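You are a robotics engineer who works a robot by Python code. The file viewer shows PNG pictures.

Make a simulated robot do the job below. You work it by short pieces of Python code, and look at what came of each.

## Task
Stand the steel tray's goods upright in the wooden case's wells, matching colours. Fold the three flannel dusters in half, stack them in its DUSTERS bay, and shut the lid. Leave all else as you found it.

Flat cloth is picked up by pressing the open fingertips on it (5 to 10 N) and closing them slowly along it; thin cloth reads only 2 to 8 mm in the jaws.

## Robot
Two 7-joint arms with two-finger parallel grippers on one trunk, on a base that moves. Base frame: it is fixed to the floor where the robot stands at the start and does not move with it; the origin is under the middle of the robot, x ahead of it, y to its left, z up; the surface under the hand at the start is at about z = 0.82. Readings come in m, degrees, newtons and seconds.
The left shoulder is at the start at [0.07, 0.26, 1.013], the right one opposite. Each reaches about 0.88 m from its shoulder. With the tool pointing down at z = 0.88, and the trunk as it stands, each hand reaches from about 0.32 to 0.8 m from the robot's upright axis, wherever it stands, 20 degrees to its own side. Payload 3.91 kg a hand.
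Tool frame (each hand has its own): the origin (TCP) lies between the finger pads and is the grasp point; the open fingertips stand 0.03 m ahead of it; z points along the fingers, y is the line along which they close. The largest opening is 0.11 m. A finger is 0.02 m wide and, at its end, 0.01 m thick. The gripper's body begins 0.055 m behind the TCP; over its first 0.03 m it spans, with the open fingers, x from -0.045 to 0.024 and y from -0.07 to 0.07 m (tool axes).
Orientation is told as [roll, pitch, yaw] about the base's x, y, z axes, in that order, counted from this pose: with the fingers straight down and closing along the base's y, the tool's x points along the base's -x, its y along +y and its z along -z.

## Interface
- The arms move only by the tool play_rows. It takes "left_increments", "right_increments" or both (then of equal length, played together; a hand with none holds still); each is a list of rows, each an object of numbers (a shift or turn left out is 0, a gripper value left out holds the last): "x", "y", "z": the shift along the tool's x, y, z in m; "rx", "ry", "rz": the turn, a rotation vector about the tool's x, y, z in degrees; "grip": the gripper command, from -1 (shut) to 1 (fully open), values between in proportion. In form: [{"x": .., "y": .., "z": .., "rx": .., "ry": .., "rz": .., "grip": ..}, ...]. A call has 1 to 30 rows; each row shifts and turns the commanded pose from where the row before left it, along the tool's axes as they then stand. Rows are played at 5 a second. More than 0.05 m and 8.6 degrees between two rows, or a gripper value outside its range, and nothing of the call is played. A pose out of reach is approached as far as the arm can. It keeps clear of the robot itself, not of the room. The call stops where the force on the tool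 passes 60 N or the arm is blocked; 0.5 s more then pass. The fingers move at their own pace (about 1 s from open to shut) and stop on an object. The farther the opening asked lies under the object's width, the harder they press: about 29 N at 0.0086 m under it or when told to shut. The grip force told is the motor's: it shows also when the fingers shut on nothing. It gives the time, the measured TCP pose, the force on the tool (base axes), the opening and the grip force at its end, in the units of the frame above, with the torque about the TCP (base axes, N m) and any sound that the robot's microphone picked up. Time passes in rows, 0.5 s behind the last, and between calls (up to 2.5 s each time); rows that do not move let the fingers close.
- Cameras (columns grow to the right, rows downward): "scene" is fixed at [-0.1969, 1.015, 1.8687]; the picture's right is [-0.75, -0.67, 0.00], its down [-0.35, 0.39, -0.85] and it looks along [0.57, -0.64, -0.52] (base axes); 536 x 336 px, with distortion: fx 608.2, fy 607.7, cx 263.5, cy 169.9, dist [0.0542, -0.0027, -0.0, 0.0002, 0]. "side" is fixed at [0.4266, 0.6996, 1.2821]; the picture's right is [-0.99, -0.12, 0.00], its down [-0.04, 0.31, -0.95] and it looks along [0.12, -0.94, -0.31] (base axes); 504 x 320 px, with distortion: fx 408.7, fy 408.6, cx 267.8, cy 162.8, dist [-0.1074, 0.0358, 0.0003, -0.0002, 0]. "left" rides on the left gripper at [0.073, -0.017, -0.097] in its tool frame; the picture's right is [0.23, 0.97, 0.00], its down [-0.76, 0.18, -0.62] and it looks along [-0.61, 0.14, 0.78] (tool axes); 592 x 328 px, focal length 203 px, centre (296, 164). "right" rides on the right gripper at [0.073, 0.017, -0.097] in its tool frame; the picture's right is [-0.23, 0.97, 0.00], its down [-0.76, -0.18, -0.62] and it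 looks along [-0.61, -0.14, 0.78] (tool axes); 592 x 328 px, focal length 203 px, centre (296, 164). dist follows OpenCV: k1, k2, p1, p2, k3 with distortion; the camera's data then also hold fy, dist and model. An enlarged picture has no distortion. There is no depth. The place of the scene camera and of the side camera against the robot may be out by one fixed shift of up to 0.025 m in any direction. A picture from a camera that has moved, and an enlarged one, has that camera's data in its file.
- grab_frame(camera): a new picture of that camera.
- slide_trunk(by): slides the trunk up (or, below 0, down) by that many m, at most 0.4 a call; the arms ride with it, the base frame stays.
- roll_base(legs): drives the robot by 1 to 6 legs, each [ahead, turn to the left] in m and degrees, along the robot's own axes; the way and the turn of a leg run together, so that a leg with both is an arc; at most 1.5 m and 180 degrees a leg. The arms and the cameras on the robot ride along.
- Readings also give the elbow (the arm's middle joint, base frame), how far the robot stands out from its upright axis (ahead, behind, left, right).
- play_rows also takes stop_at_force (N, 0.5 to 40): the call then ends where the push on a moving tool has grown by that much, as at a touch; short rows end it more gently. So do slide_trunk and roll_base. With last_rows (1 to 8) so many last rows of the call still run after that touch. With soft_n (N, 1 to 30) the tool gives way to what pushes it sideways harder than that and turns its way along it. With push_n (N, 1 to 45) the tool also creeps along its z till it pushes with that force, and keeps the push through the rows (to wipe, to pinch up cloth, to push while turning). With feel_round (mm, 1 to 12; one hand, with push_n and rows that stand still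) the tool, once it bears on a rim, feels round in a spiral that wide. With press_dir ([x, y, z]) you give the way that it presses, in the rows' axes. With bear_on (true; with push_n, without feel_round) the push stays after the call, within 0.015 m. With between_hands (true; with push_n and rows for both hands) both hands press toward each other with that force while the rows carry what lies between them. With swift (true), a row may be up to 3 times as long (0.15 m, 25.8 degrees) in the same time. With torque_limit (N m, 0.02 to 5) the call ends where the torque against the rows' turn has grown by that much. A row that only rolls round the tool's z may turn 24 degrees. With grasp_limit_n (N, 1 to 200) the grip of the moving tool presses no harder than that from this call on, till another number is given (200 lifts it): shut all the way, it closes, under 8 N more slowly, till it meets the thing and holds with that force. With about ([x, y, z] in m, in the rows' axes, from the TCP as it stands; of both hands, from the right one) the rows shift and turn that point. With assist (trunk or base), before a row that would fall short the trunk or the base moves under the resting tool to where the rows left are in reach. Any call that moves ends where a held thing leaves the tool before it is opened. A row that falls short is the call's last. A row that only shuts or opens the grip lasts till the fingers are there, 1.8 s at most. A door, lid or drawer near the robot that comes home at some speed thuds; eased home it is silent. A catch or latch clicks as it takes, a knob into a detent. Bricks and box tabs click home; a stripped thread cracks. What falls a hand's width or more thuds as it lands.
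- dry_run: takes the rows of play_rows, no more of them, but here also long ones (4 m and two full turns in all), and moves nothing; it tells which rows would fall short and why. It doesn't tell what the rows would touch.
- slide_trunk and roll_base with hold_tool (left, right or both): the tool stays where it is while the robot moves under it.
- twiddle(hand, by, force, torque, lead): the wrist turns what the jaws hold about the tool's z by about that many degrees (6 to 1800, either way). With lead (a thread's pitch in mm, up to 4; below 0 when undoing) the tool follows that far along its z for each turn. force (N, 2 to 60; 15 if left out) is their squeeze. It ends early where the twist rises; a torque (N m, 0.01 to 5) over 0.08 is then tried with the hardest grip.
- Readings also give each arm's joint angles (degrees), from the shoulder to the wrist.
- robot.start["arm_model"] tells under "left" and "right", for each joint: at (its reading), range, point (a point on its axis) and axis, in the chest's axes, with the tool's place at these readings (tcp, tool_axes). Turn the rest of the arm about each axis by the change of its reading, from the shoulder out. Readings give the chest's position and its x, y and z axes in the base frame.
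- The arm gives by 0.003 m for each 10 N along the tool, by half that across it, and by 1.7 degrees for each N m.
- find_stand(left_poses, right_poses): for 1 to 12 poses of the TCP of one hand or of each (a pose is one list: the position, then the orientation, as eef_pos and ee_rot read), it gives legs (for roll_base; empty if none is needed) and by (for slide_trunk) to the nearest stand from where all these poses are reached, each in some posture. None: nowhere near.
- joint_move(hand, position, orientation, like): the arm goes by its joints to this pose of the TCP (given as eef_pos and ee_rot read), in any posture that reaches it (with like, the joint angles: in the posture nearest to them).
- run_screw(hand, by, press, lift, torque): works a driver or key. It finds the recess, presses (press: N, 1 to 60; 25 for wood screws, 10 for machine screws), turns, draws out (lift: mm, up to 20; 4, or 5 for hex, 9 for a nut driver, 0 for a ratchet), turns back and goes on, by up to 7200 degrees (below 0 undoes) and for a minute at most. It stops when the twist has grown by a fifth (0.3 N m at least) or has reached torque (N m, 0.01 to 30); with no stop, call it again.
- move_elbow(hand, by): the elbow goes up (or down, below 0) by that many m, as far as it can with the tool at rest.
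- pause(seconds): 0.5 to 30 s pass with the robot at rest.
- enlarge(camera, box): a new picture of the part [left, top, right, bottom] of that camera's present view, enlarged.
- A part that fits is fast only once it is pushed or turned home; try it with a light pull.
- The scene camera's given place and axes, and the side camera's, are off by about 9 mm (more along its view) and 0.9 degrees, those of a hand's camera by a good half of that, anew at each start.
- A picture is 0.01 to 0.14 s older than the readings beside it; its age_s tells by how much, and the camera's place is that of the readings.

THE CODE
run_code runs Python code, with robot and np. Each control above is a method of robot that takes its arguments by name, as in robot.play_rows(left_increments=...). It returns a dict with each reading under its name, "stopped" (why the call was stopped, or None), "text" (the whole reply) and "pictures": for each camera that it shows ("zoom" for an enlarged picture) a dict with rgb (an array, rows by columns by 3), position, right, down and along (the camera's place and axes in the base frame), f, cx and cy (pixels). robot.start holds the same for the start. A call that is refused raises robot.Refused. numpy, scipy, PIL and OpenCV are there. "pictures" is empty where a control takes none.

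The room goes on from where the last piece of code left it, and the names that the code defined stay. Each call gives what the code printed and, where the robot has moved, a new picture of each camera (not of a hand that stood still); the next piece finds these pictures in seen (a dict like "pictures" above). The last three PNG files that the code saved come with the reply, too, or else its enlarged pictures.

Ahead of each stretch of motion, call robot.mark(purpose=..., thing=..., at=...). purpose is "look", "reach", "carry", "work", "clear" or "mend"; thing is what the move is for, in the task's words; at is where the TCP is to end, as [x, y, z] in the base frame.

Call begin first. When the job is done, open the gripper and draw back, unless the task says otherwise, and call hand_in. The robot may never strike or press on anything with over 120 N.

Request:
begin()

```text
The code runs in /workdir/runs/start0.
clock: 0.0
left_eef_pos: [0.2744, 0.1563, 1.1537]
left_ee_rot: [-0.2, -0.1, 0.1]
left_contact_force: [0.0, 0.0, 0.0]
left_wrist_torque: [0.0, 0.0, 0.0]
left_opening: 0.11
left_grip_force: 0.1
left_joint angles: [169.6, 25.0, -105.0, 117.9, -69.3, 72.5, -172.5]
left_elbow: [0.142, 0.393, 1.361]
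right_eef_pos: [0.3822, -0.06, 1.1839]
right_ee_rot: [0.1, -0.1, 0.0]
right_contact_force: [0.0, 0.0, 0.0]
right_wrist_torque: [0.0, 0.0, 0.0]
right_opening: 0.11
right_grip_force: 0.0
right_joint angles: [163.9, 0.2, -119.2, 84.6, -79.8, 75.7, 160.3]
right_elbow: [0.189, -0.234, 1.373]
trunk travel left (down, up): [-0.523, 0.417]
robot x, y, heading: [0.0021, 0.0021, -0.0]
stands out: [0.43, 0.28, 0.46, 0.33]
chest position: [0.0001, 0.0001, 1.013]
chest axes: [[1.0, 0.0, -0.0001], [0.0, 1.0, -0.0001], [0.0001, 0.0001, 1.0]]
at 0 s; pictures: scene, right, left, side
```

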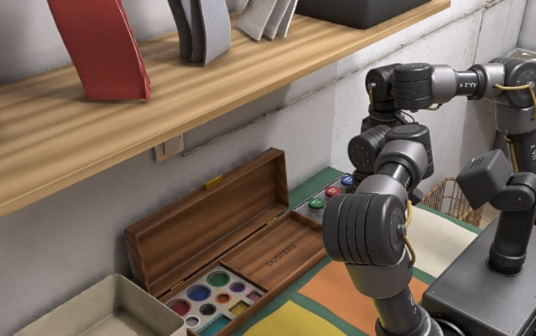

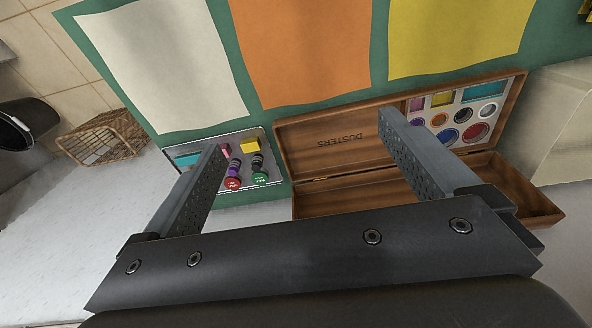

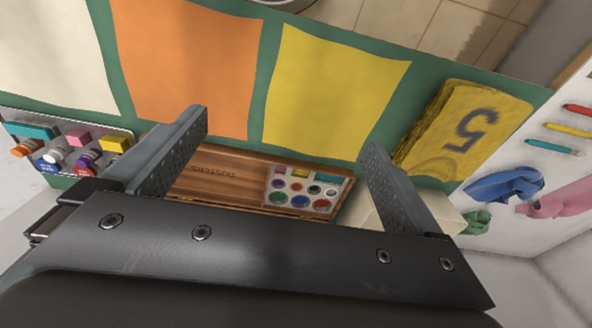

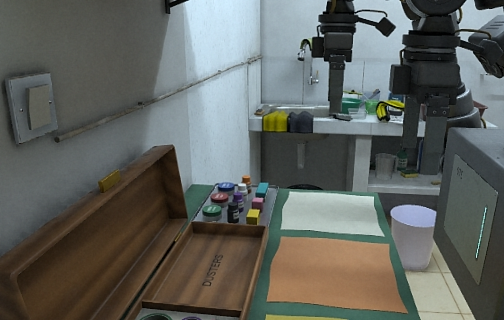

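```python
from PIL import Image
import json
print(robot.start.keys())
for k,v in robot.start['pictures'].items():
    print(k,{a:(b if a!='rgb' else b.shape) for a,b in v.items()})
print(robot.start['arm_model'])
def save(p,name,scale=1):
    im=Image.fromarray(p['rgb'])
    if scale!=1: im=im.resize((int(im.width*scale),int(im.height*scale)),Image.LANCZOS)
    im.save(name)
z1=robot.enlarge(camera='side',box=[180,165,300,240])['pictures']['zoom']
z2=robot.enlarge(camera='right',box=[150,110,300,200])['pictures']['zoom']
z3=robot.enlarge(camera='left',box=[0,95,150,195])['pictures']['zoom']
print(z1['rgb'].shape)
```

```text
dict_keys(['stopped', 'text', 'clock', 'left_eef_pos', 'left_ee_rot', 'left_contact_force', 'left_wrist_torque', 'left_opening', 'left_grip_force', 'left_joint angles', 'left_elbow', 'right_eef_pos', 'right_ee_rot', 'right_contact_force', 'right_wrist_torque', 'right_opening', 'right_grip_force', 'right_joint angles', 'right_elbow', 'trunk travel left (down, up)', 'robot x, y, heading', 'stands out', 'chest position', 'chest axes', 'pictures', 'arm_model'])
scene {'position': array([-0.1969,  1.015 ,  1.8687]), 'right': array([-0.7462, -0.6658,  0.    ]), 'down': array([-0.3454,  0.3872, -0.8549]), 'along': array([ 0.5691, -0.6379, -0.5189]), 'f': 608.2, 'cx': 263.5, 'cy': 169.9, 'fy': 607.7, 'dist': array([ 0.0542, -0.0027, -0.    ,  0.0002,  0.    ]), 'model': 'radial', 'age_s': 0.05, 'rgb': (336, 536, 3)}
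right {'position': array([ 0.3087, -0.0432,  1.2808]), 'right': array([0.2282, 0.9736, 0.003 ]), 'down': array([ 0.7604, -0.1801,  0.6239]), 'along': array([ 0.608 , -0.1401, -0.7815]), 'f': 202.6, 'cx': 296.0, 'cy': 164.0, 'age_s': 0.023, 'rgb': (328, 592, 3)}
left {'position': array([0.2019, 0.1396, 1.2506]), 'right': array([-0.2283,  0.9736, -0.0034]), 'down': array([0.7607, 0.1806, 0.6235]), 'along': array([ 0.6076,  0.1398, -0.7819]), 'f': 202.6, 'cx': 296.0, 'cy': 164.0, 'age_s': 0.027, 'rgb': (328, 592, 3)}
side {'position': array([0.4266, 0.6996, 1.2821]), 'right': array([-0.9922, -0.1243,  0.    ]), 'down': array([-0.0385,  0.3069, -0.951 ]), 'along': array([ 0.1183, -0.9436, -0.3093]), 'f': 408.7, 'cx': 267.8, 'cy': 162.8, 'fy': 408.6, 'dist': array([-0.1074,  0.0358,  0.0003, -0.0002,  0.    ]), 'model': 'radial', 'age_s': 0.051, 'rgb': (320, 504, 3)}
{'left': {'at': [169.6, 25.03, -104.97, 117.89, -69.3, 72.46, -172.45], 'range': [[-66.0, 170.0], [-23.0, 147.0], [-147.0, 147.0], [2.0, 144.0], [-84.0, 84.0], [-115.0, 115.0], [-172.0, 172.0]], 'point': [[0.0699, 0.1877, 0.0001], [0.0699, 0.2601, 0.0001], [0.0885, 0.3081, 0.1013], [0.1419, 0.393, 0.3484], [0.2007, 0.1665, 0.3541], [0.274, 0.1568, 0.3308], [0.274, 0.1566, 0.2758]], 'axis': [[0.0, -1.0, -0.0001], [-0.9836, 0.0, 0.1804], [-0.1634, -0.4231, -0.8912], [0.9305, 0.2341, -0.2818], [-0.2978, 0.0356, -0.954], [0.1293, 0.9916, -0.0034], [-0.0011, 0.0036, 1.0]], 'slides': [False, False, False, False, False, False, False], 'tcp': [0.2742, 0.1561, 0.1408], 'tool_axes': [[-1.0, -0.002, -0.0011], [-0.002, 1.0, -0.0036], [0.0011, -0.0036, -1.0]]}, 'right': {'at': [163.94, 0.16, -119.21, 84.56, -79.78, 75.69, 160.31], 'range': [[-66.0, 170.0], [-23.0, 147.0], [-147.0, 147.0], [2.0, 144.0], [-84.0, 84.0], [-115.0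, 115.0], [-172.0, 172.0]], 'point': [[0.0699, -0.1879, 0.0001], [0.0699, -0.2602, 0.0001], [0.1013, -0.2606, 0.1091], [0.1891, -0.2342, 0.3596], [0.3109, -0.0353, 0.3801], [0.3816, -0.0606, 0.361], [0.3817, -0.0605, 0.306]], 'axis': [[0.0, -1.0, -0.0001], [0.961, 0.0, -0.2766], [0.2766, -0.0029, 0.961], [-0.8384, 0.488, 0.2428], [0.2309, -0.0856, 0.9692], [0.3371, 0.9415, 0.0028], [0.0018, 0.0023, -1.0]], 'slides': [False, False, False, False, False, False, False], 'tcp': [0.382, -0.0602, 0.171], 'tool_axes': [[-1.0, 0.0002, -0.0018], [0.0002, 1.0, 0.0023], [0.0018, 0.0023, -1.0]]}}
(319, 504, 3)
at 0 s; pictures: 002_zoom.png, 003_zoom.png, 004_zoom.png
```

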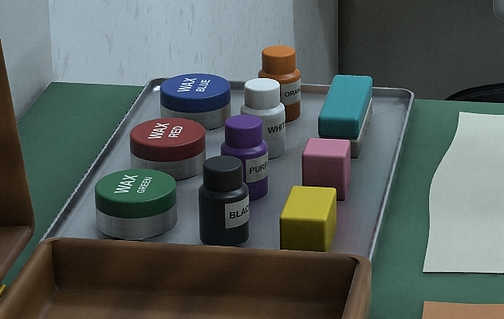

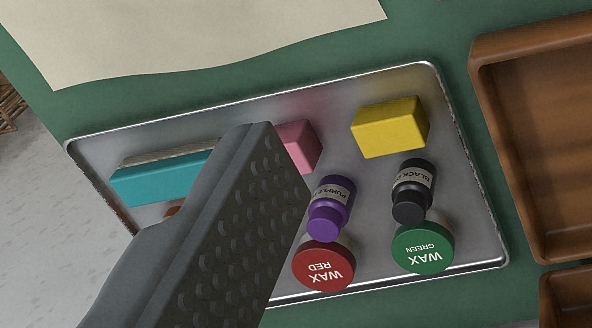

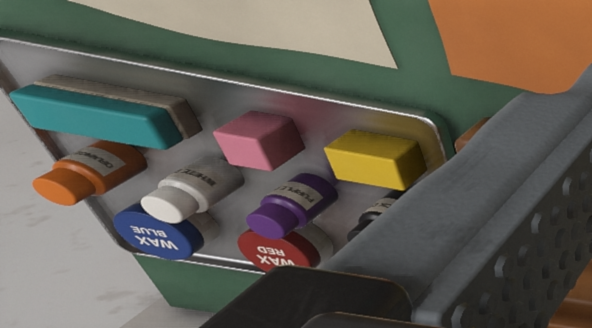

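```python
z4=robot.enlarge(camera='right',box=[395,55,545,165])['pictures']['zoom']
z5=robot.enlarge(camera='left',box=[245,150,365,230])['pictures']['zoom']
z6=robot.enlarge(camera='scene',box=[150,250,290,336])['pictures']['zoom']
for z in (z1,z2,z3,z4,z5,z6): print({a:(b if a!='rgb' else b.shape) for a,b in z.items()})
```

```text
{'position': array([0.4266, 0.6996, 1.2821]), 'right': array([-0.9922, -0.1243,  0.    ]), 'down': array([-0.0385,  0.3069, -0.951 ]), 'along': array([ 0.1183, -0.9436, -0.3093]), 'f': 1704.3, 'cx': 369.2, 'cy': -7.4, 'age_s': 0.051, 'rgb': (319, 504, 3)}
{'position': array([ 0.3087, -0.0432,  1.2808]), 'right': array([0.2282, 0.9736, 0.003 ]), 'down': array([ 0.7604, -0.1801,  0.6239]), 'along': array([ 0.608 , -0.1401, -0.7815]), 'f': 738.5, 'cx': 554.8, 'cy': 196.8, 'age_s': 0.023, 'rgb': (328, 592, 3)}
{'position': array([0.2019, 0.1396, 1.2506]), 'right': array([-0.2283,  0.9736, -0.0034]), 'down': array([0.7607, 0.1806, 0.6235]), 'along': array([ 0.6076,  0.1398, -0.7819]), 'f': 664.6, 'cx': 970.9, 'cy': 226.3, 'age_s': 0.027, 'rgb': (328, 592, 3)}
{'position': array([ 0.3087, -0.0432,  1.2808]), 'right': array([0.2282, 0.9736, 0.003 ]), 'down': array([ 0.7604, -0.1801,  0.6239]), 'along': array([ 0.608 , -0.1401, -0.7815]), 'f': 604.2, 'cx': -222.8, 'cy': 325.0, 'age_s': 0.023, 'rgb': (328, 592, 3)}
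{'position': array([0.2019, 0.1396, 1.2506]), 'right': array([-0.2283,  0.9736, -0.0034]), 'down': array([0.7607, 0.1806, 0.6235]), 'along': array([ 0.6076,  0.1398, -0.7819]), 'f': 830.8, 'cx': 259.1, 'cy': 57.4, 'age_s': 0.027, 'rgb': (328, 592, 3)}
{'position': array([-0.1969,  1.015 ,  1.8687]), 'right': array([-0.7462, -0.6658,  0.    ]), 'down': array([-0.3454,  0.3872, -0.8549]), 'along': array([ 0.5691, -0.6379, -0.5189]), 'f': 2334.2, 'cx': 434.3, 'cy': -305.3, 'age_s': 0.05, 'rgb': (332, 536, 3)}
at 0 s; pictures: 005_zoom.png, 006_zoom.png, 007_zoom.png
```

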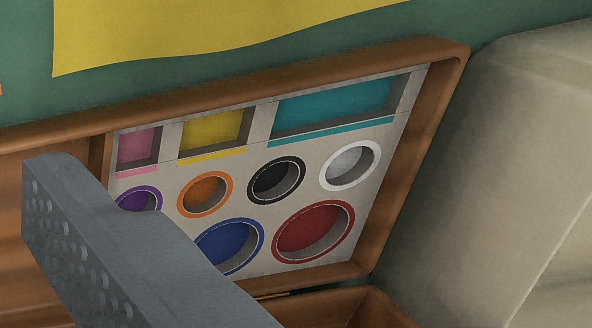

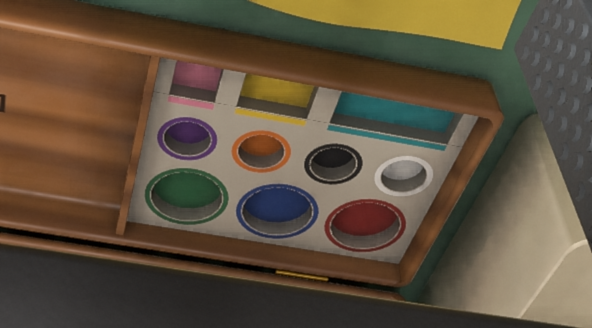

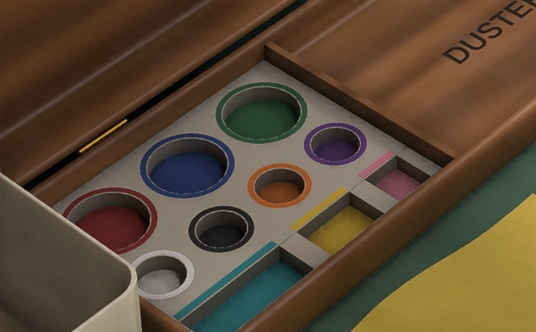

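```python
import cv2
from scipy.spatial.transform import Rotation as Rot
from scipy.optimize import least_squares
np.set_printoptions(precision=4,suppress=True,linewidth=160)
S=robot.start['pictures']
def ray(p,uv):
    u,v=uv
    x=(u-p['cx'])/p['f']; y=(v-p['cy'])/p.get('fy',p['f'])
    if 'dist' in p:
        K=np.array([[p['f'],0,p['cx']],[0,p['fy'],p['cy']],[0,0,1]])
        x,y=cv2.undistortPoints(np.array([[[u,v]]],float),K,np.array(p['dist'],float)).ravel()
    d=x*np.array(p['right'])+y*np.array(p['down'])+np.array(p['along'])
    return np.array(p['position'],float),d/np.linalg.norm(d)
def onz(p,uv,z):
    o,d=ray(p,uv); return o+d*(z-o[2])/d[2]
def proj(p,X):
    X=np.asarray(X,float)-p['position']
    c=np.stack([X@p['right'],X@p['down'],X@p['along']],-1)
    x=c[...,0]/c[...,2];y=c[...,1]/c[...,2]
    if 'dist' in p:
        k1,k2,p1,p2,k3=p['dist'];r2=x*x+y*y;s=1+k1*r2+k2*r2*r2+k3*r2**3
        x,y=x*s+2*p1*x*y+p2*(r2+2*x*x),y*s+p1*(r2+2*y*y)+2*p2*x*y
    return np.stack([p['cx']+p['f']*x,p['cy']+p.get('fy',p['f'])*y],-1)
def tri(obs):
    A=np.zeros((3,3));b=np.zeros(3);rs=[ray(p,uv) for p,uv in obs]
    for o,d in rs:
        M=np.eye(3)-np.outer(d,d);A+=M;b+=M@o
    X=np.linalg.solve(A,b)
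    return X,np.array([np.linalg.norm(np.cross(X-o,d)) for o,d in rs])
G={'green':[(z1,(136,187)),(z2,(422,248))],
'red':[(z1,(167,132)),(z2,(323,268))],
'blue':[(z1,(195,86)),(z3,(155,235))],
'black':[(z1,(223,163)),(z2,(407,212))],
'purple':[(z1,(243,121)),(z2,(322,229)),(z3,(268,223))],
'white':[(z1,(262,85)),(z3,(163,207))],
'orange':[(z1,(279,51)),(z3,(54,191))],
'yellow':[(z1,(309,202)),(z2,(390,140)),(z3,(365,171))],
'pink':[(z1,(326,147)),(z3,(248,152))],
'teal':[(z1,(346,96)),(z3,(88,125))]}
for k,o in G.items(): print(k,*tri(o))
W={'green':[(z5,(186,195)),(z6,(261,111))],
'blue':[(z5,(277,210)),(z6,(187,165)),(z4,(224,248))],
'red':[(z5,(365,224)),(z6,(109,219)),(z4,(313,231))],
'purple':[(z5,(187,138)),(z6,(335,144))],
'orange':[(z5,(261,151)),(z6,(279,185)),(z4,(204,194))],
'black':[(z5,(333,163)),(z6,(221,229)),(z4,(276,180))],
'white':[(z5,(403,176)),(z6,(161,274)),(z4,(349,165))]}
for k,o in W.items(): print('well',k,*tri(o))
for k in S: save(S[k],f's_{k}.png',2.5)
```

```text
green [ 0.6868 -0.2417  0.8376] [0.0048 0.0048]
red [ 0.6886 -0.3296  0.8379] [0.0046 0.0046]
blue [ 0.697  -0.4404  0.8292] [0.0023 0.0023]
black [ 0.6285 -0.229   0.8628] [0.0046 0.0046]
purple [ 0.6294 -0.3029  0.8595] [0.0061 0.0052 0.0056]
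white [ 0.6369 -0.3882  0.8527] [0.0025 0.0025]
orange [ 0.6377 -0.4588  0.8528] [0.002 0.002]
yellow [ 0.5754 -0.2309  0.8409] [0.0047 0.0054 0.006 ]
pink [ 0.5818 -0.3221  0.8368] [0.0029 0.0029]
teal [ 0.5841 -0.4275  0.8329] [0.0012 0.0012]
well green [0.6926 0.1944 0.8085] [0.0004 0.0004]
well blue [0.6751 0.2722 0.8236] [0.0087 0.004  0.0072]
well red [0.6726 0.3413 0.8265] [0.0079 0.004  0.0071]
well purple [0.6327 0.1843 0.8076] [0. 0.]
well orange [0.6166 0.2454 0.8232] [0.0084 0.0049 0.0074]
well black [0.6152 0.2988 0.8246] [0.0081 0.0043 0.0071]
well white [0.6138 0.3513 0.8264] [0.0075 0.0038 0.007 ]
at 0 s; pictures: s_right.png, s_left.png, s_side.png
```

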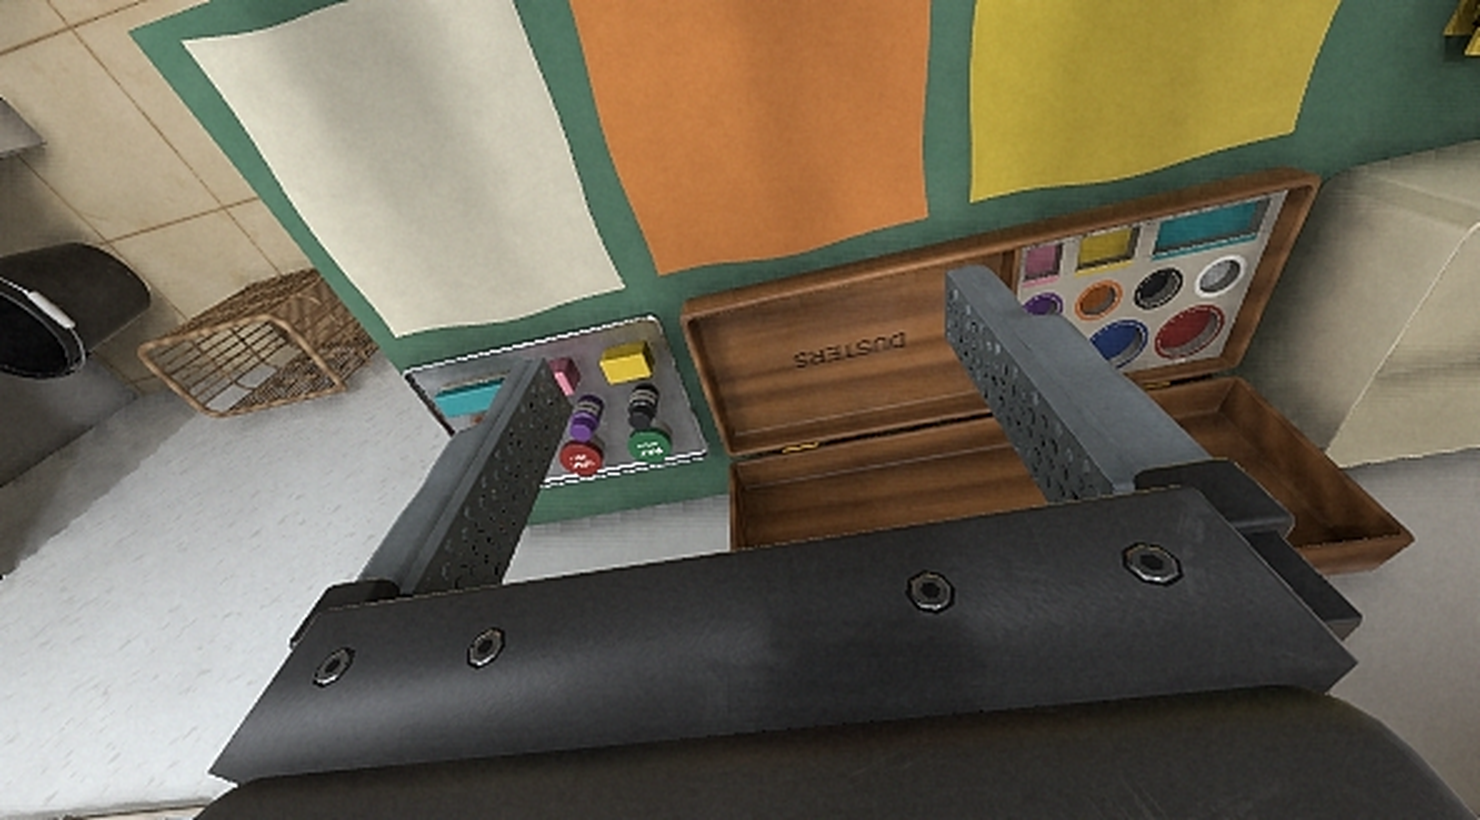

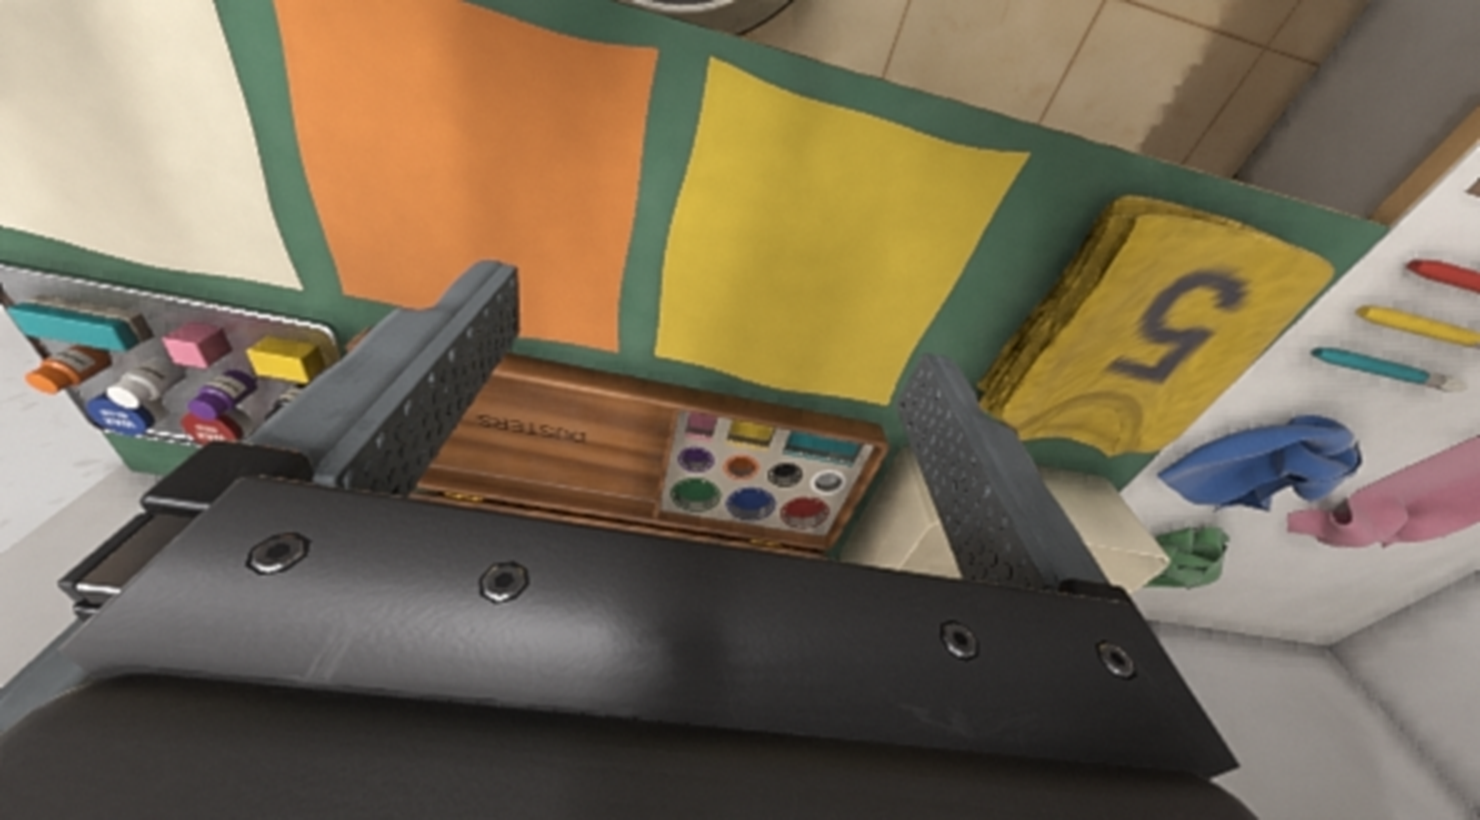

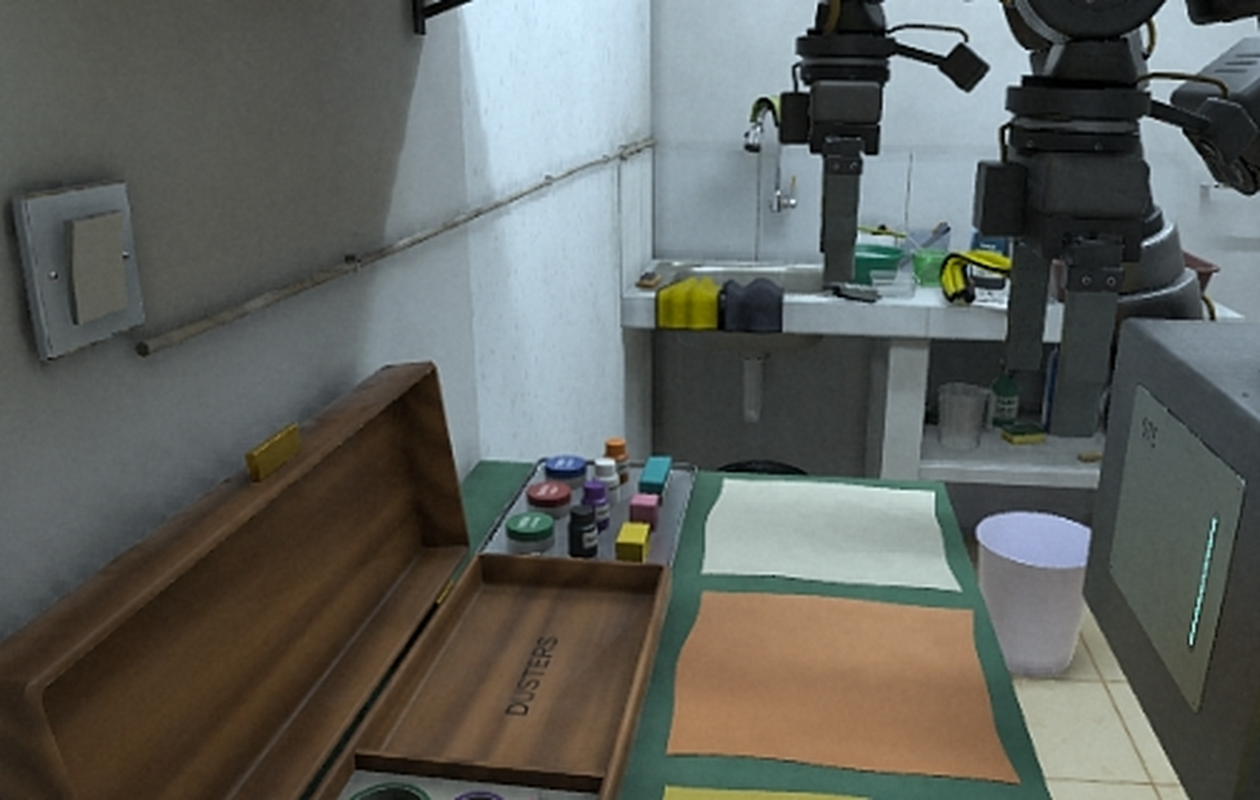

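```python
import time, os
def mosaic(cam,box,k=4,base=None):
    # undistorted k-times picture of box, built from enlargements
    base=base or robot.grab_frame(camera=cam)['pictures'][cam]
    H,Wd=base['rgb'].shape[:2]
    l,t,r,b=box
    out=np.zeros((int((b-t)*k),int((r-l)*k),3),np.uint8)
    P={a:base[a] for a in ('position','right','down','along')}
    P['f']=base['f']*k;P['cx']=(base['cx']-l)*k;P['cy']=(base['cy']-t)*k
    tw,th=Wd/k,H/k
    nx=int(np.ceil((r-l)/(tw*0.92)));ny=int(np.ceil((b-t)/(th*0.92)))
    for i in range(nx):
        for j in range(ny):
            cx_=l+(i+.5)*(r-l)/nx;cy_=t+(j+.5)*(b-t)/ny
            x0=min(max(cx_-tw/2,0),Wd-tw);y0=min(max(cy_-th/2,0),H-th)
            z=robot.enlarge(camera=cam,box=[int(x0),int(y0),int(x0+tw),int(y0+th)])['pictures']['zoom']
            s=P['f']/z['f']
            M=np.array([[s,0,P['cx']-s*z['cx']],[0,s,P['cy']-s*z['cy']]])
            w=cv2.warpAffine(z['rgb'],M,(out.shape[1],out.shape[0]),flags=cv2.INTER_CUBIC)
            m=cv2.warpAffine(np.full(z['rgb'].shape[:2],255,np.uint8),M,(out.shape[1],out.shape[0]))
            m=cv2.erode((m==255).astype(np.uint8),np.ones((3,3),np.uint8))>0
            out[m]=w[m]
    P['rgb']=out
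    return P
t=time.time()
MR=mosaic('right',[0,0,592,260],4,S['right']);print(time.time()-t)
ML=mosaic('left',[0,0,592,260],4,S['left']);print(time.time()-t)
MS=mosaic('side',[0,0,504,320],4,S['side']);print(time.time()-t)
MC=mosaic('scene',[60,130,536,336],4,S['scene']);print(time.time()-t)
save(MR,'MR.png');save(ML,'ML.png');save(MS,'MS.png');save(MC,'MC.png')
print(os.getcwd())
```

```text
5.1162333488464355
9.932318210601807
17.28242802619934
21.00384259223938
/workdir/runs/start0
at 0 s; pictures: MC.png
```

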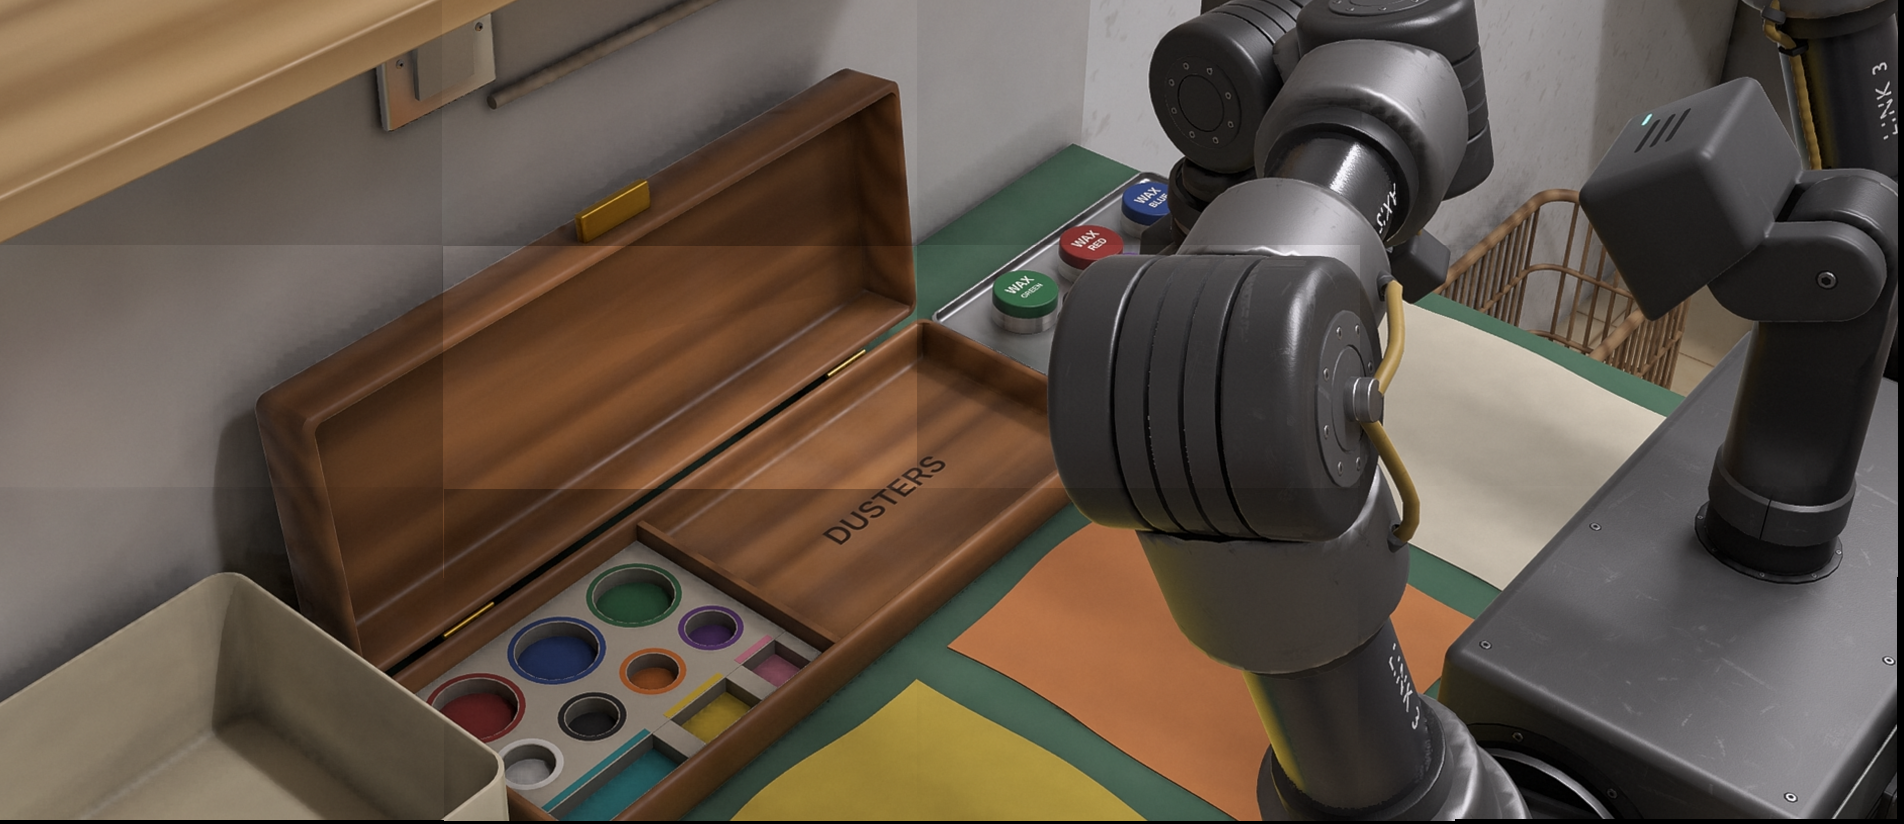

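View /workdir/runs/start0/MR.png

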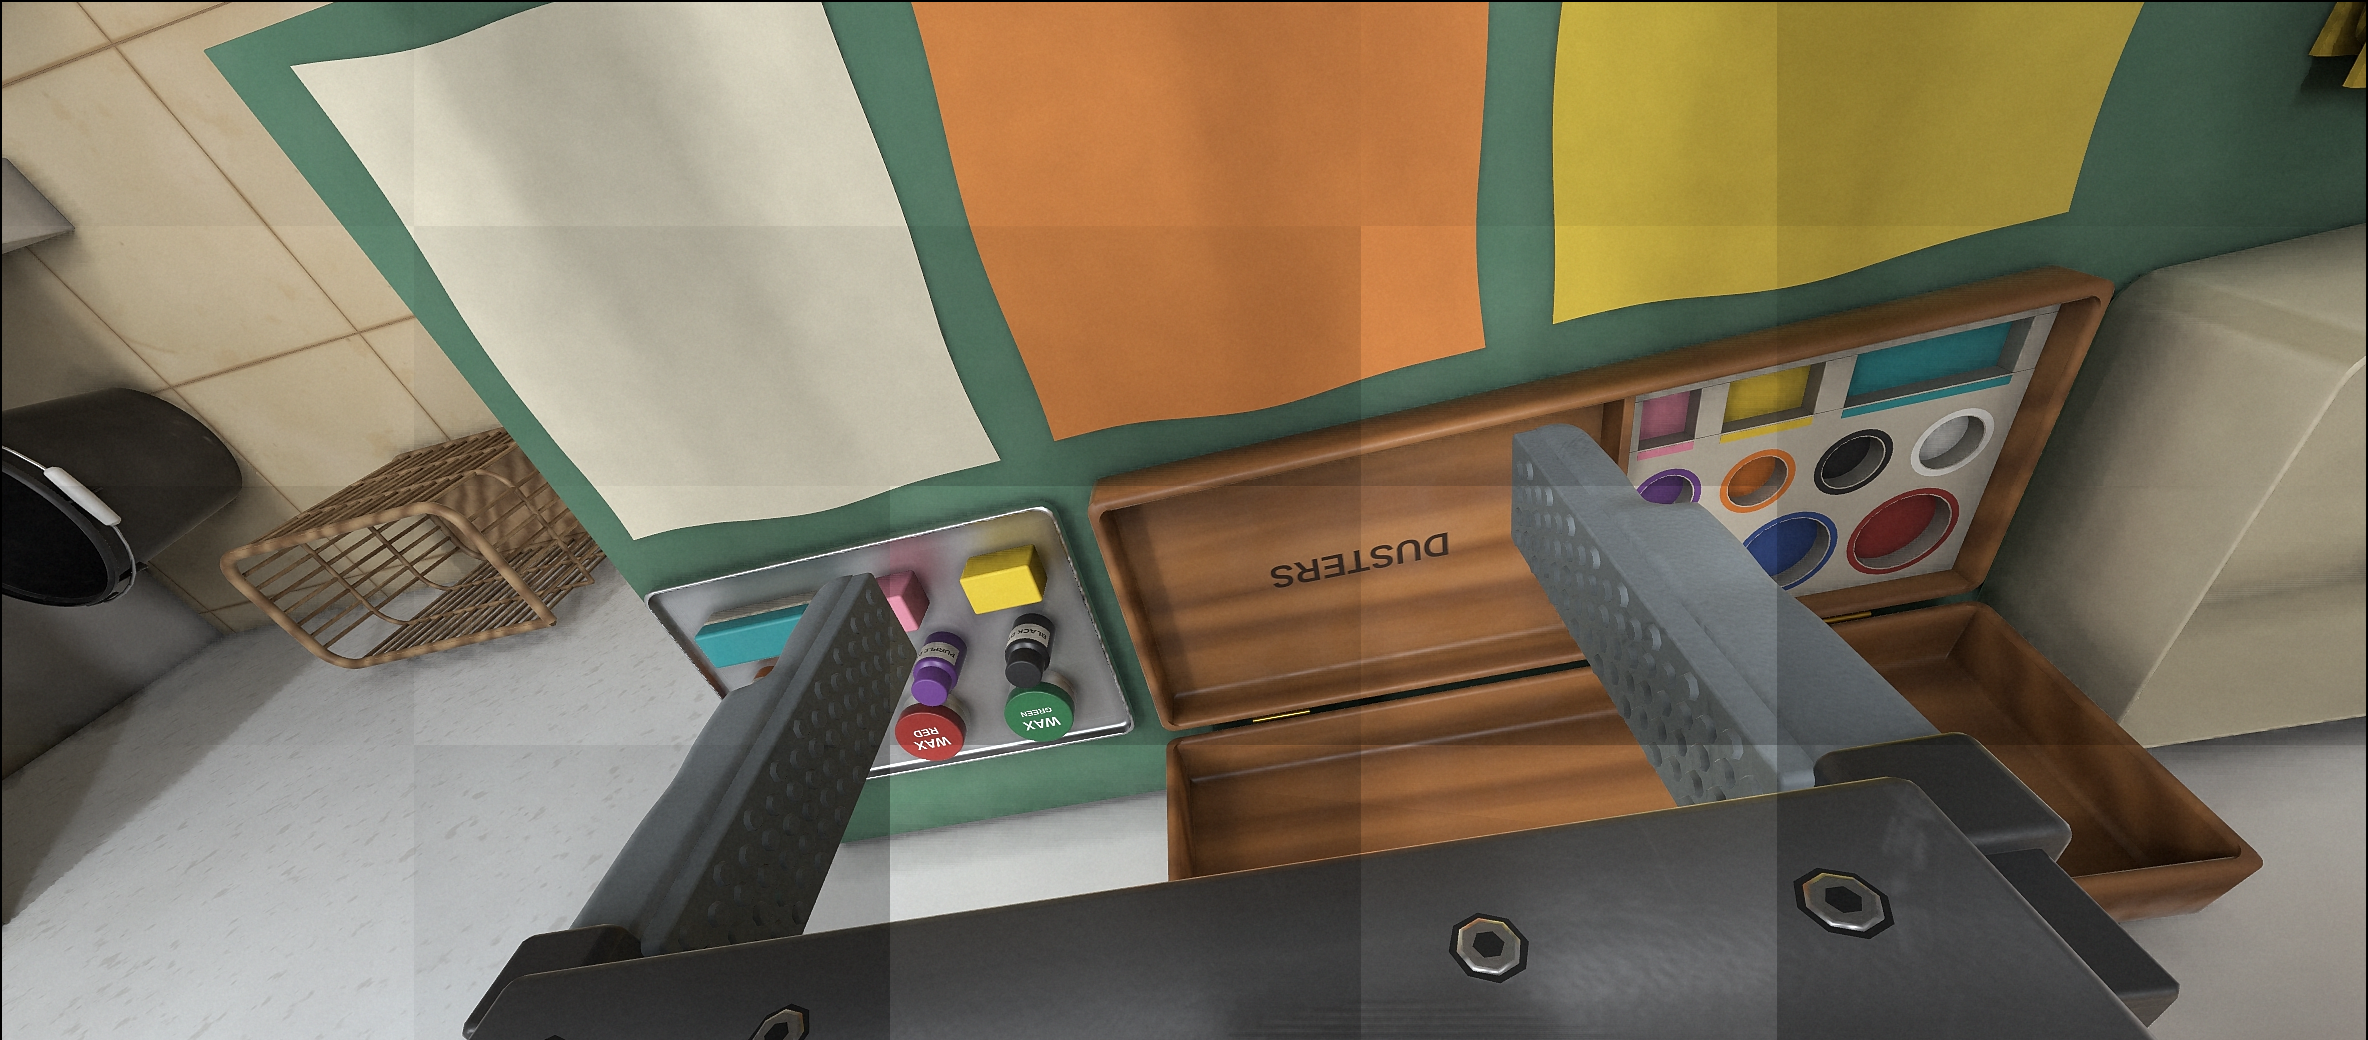

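View /workdir/runs/start0/MS.png

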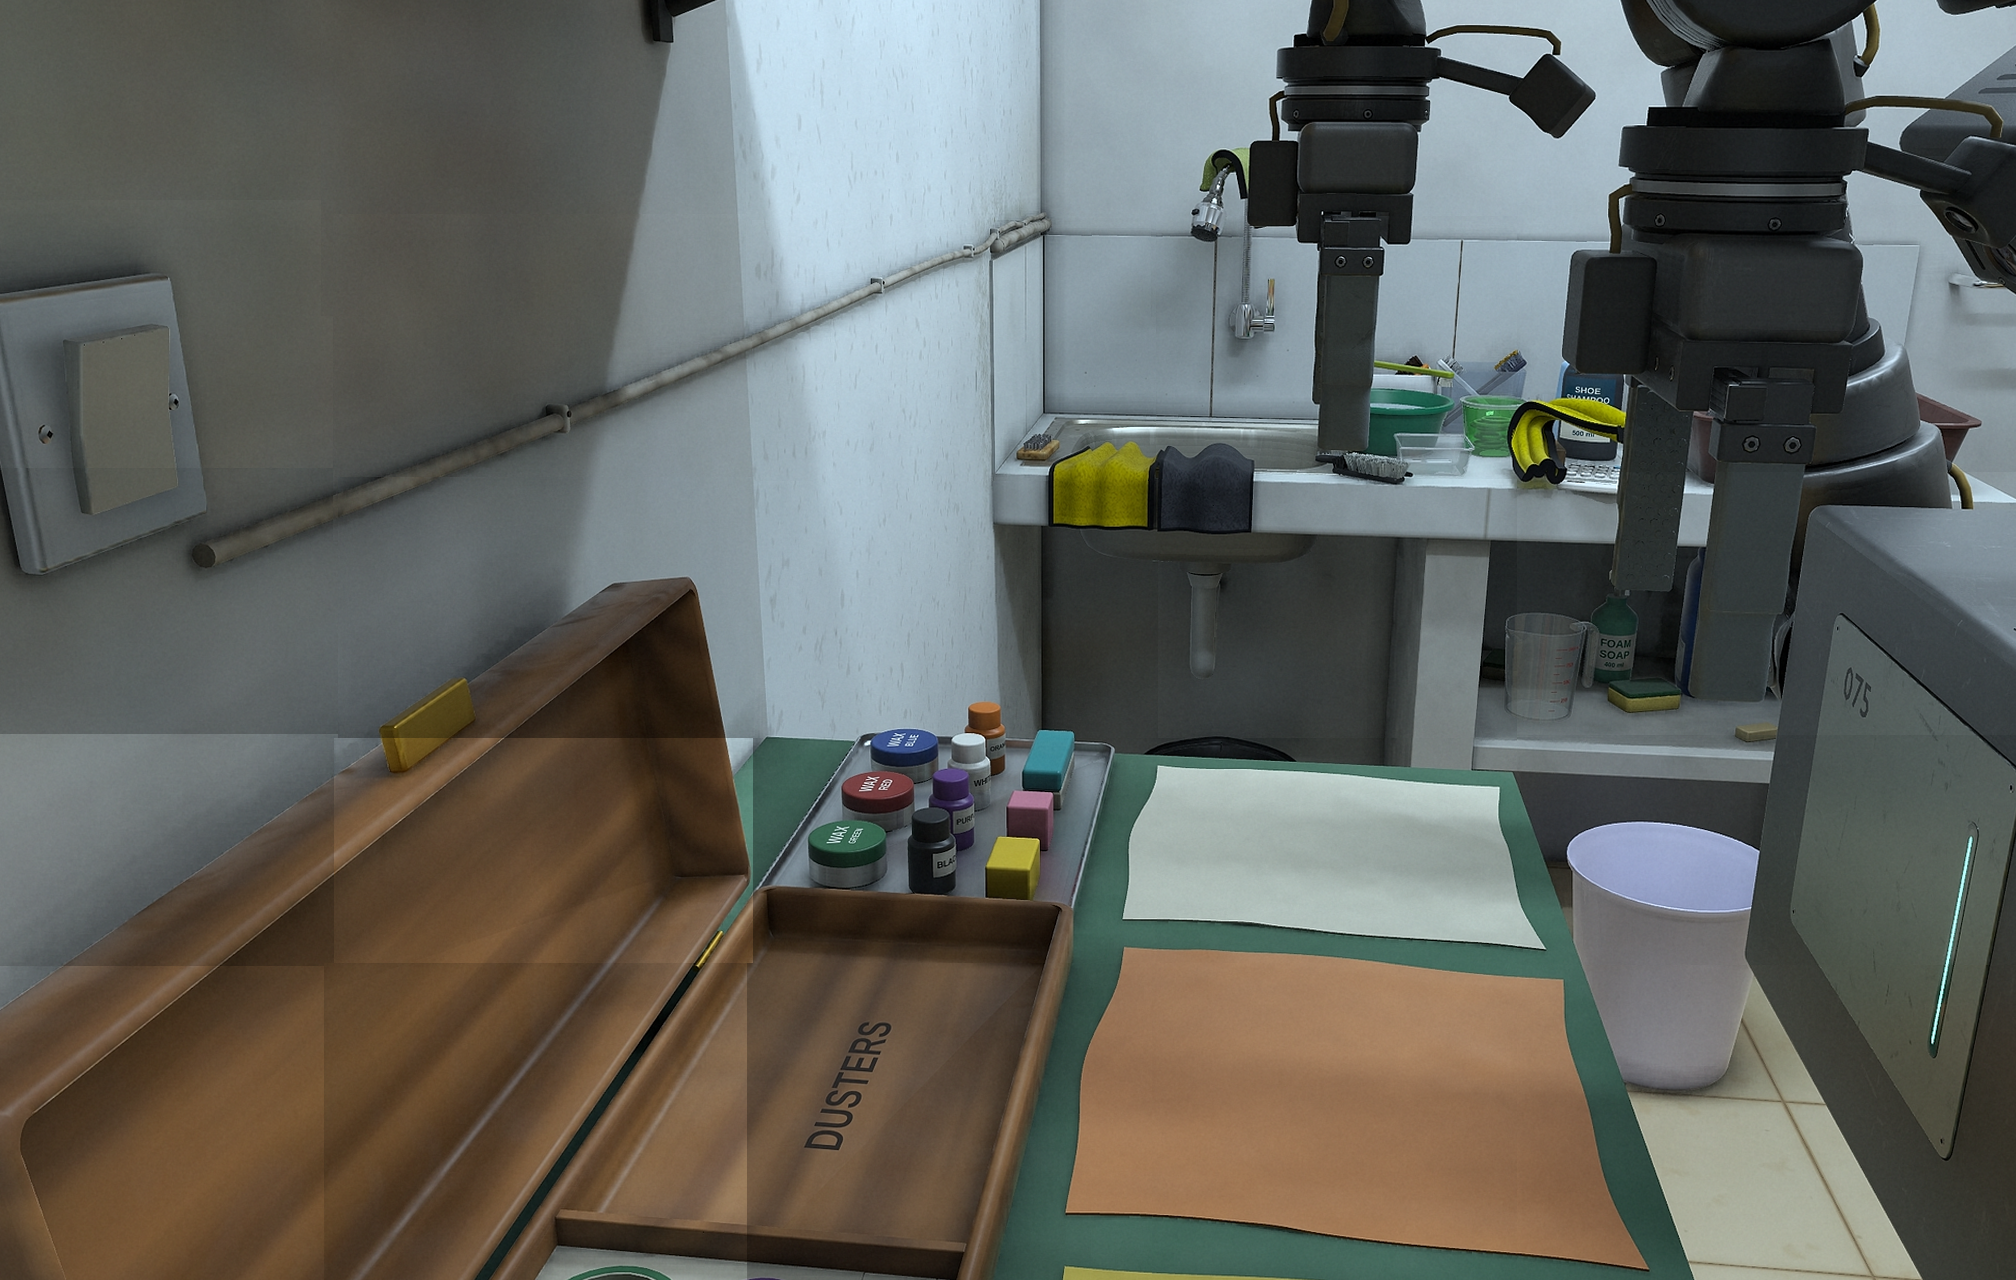

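View /workdir/runs/start0/ML.png

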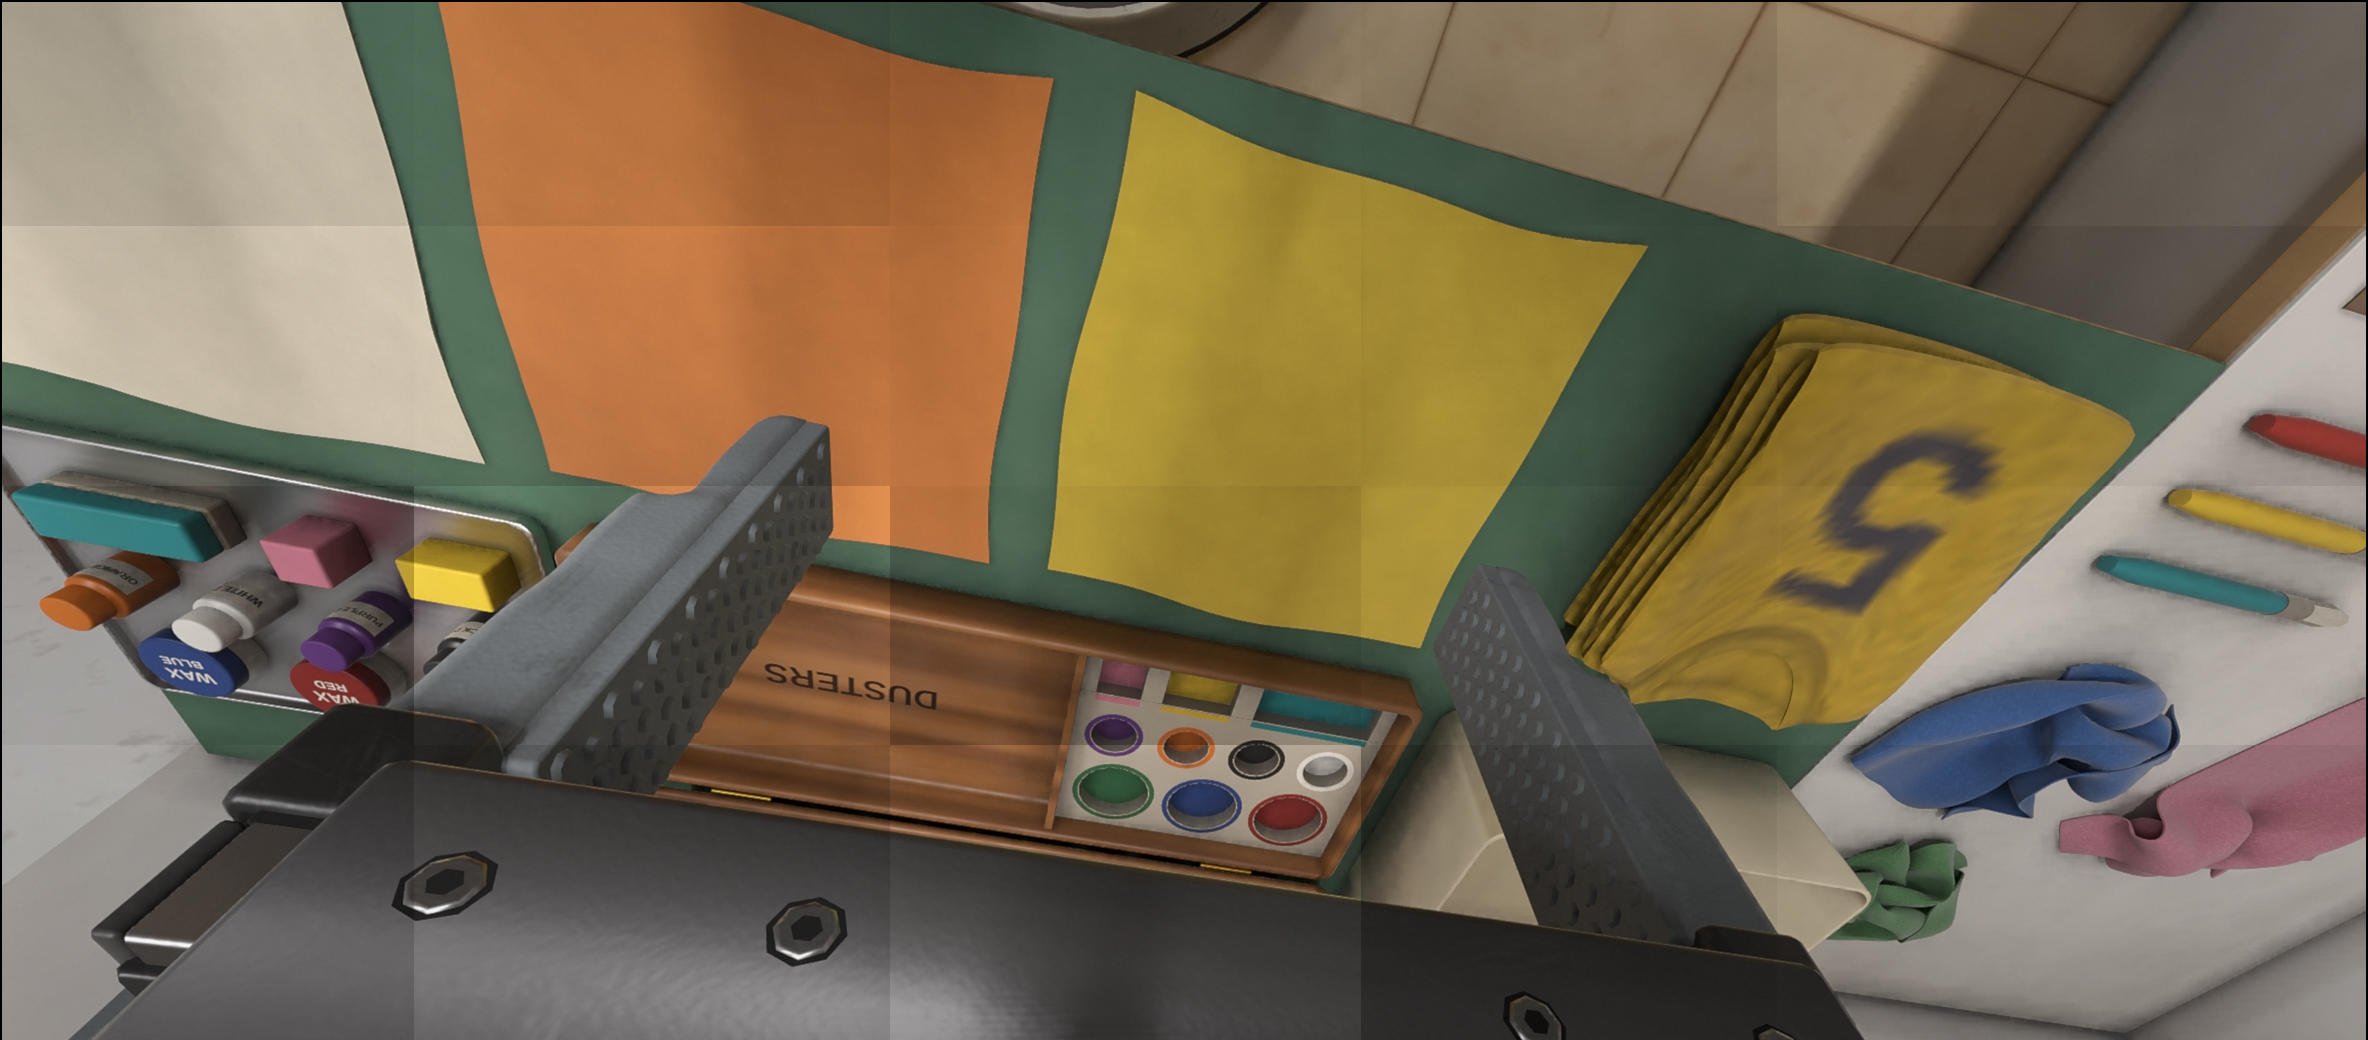

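```python
MR2=mosaic('right',[100,200,500,290],4,S['right'])
ML2=mosaic('left',[80,200,480,290],4,S['left'])
def crops(items,r=40,k=4,cols=6,name='c.png'):
    tiles=[]
    for P,(u,v) in items:
        M=np.array([[k,0,r*k-u*k],[0,k,r*k-v*k]],float)
        t=cv2.warpAffine(P['rgb'],M,(2*r*k,2*r*k),flags=cv2.INTER_CUBIC)
        t=np.clip(255*(t/255.)**0.7,0,255).astype(np.uint8).copy()
        c=r*k
        for d in (-1,1):
            cv2.line(t,(c+d*6,c),(c+d*22,c),(255,0,0),1);cv2.line(t,(c,c+d*6),(c,c+d*22),(255,0,0),1)
        cv2.putText(t,f'{u:.1f},{v:.1f}',(4,14),0,0.5,(0,255,255),1)
        cv2.rectangle(t,(0,0),(2*c-1,2*c-1),(255,255,255),1)
        tiles.append(t)
    while len(tiles)%cols: tiles.append(np.zeros_like(tiles[0]))
    Image.fromarray(np.vstack([np.hstack(tiles[i:i+cols]) for i in range(0,len(tiles),cols)])).save(name)
Image.fromarray(np.vstack([MR2['rgb'],ML2['rgb']])).save('scr.png')
crops([(MR,(1512,434)),(MR,(1512,541)),(MR,(873,575)),(MR,(913,655)),(ML,(829,427)),(ML,(833,528)),(ML,(1481,565)),(ML,(1435,650))],r=45,cols=4)
```

```text
at 0 s; pictures: scr.png, c.png
```

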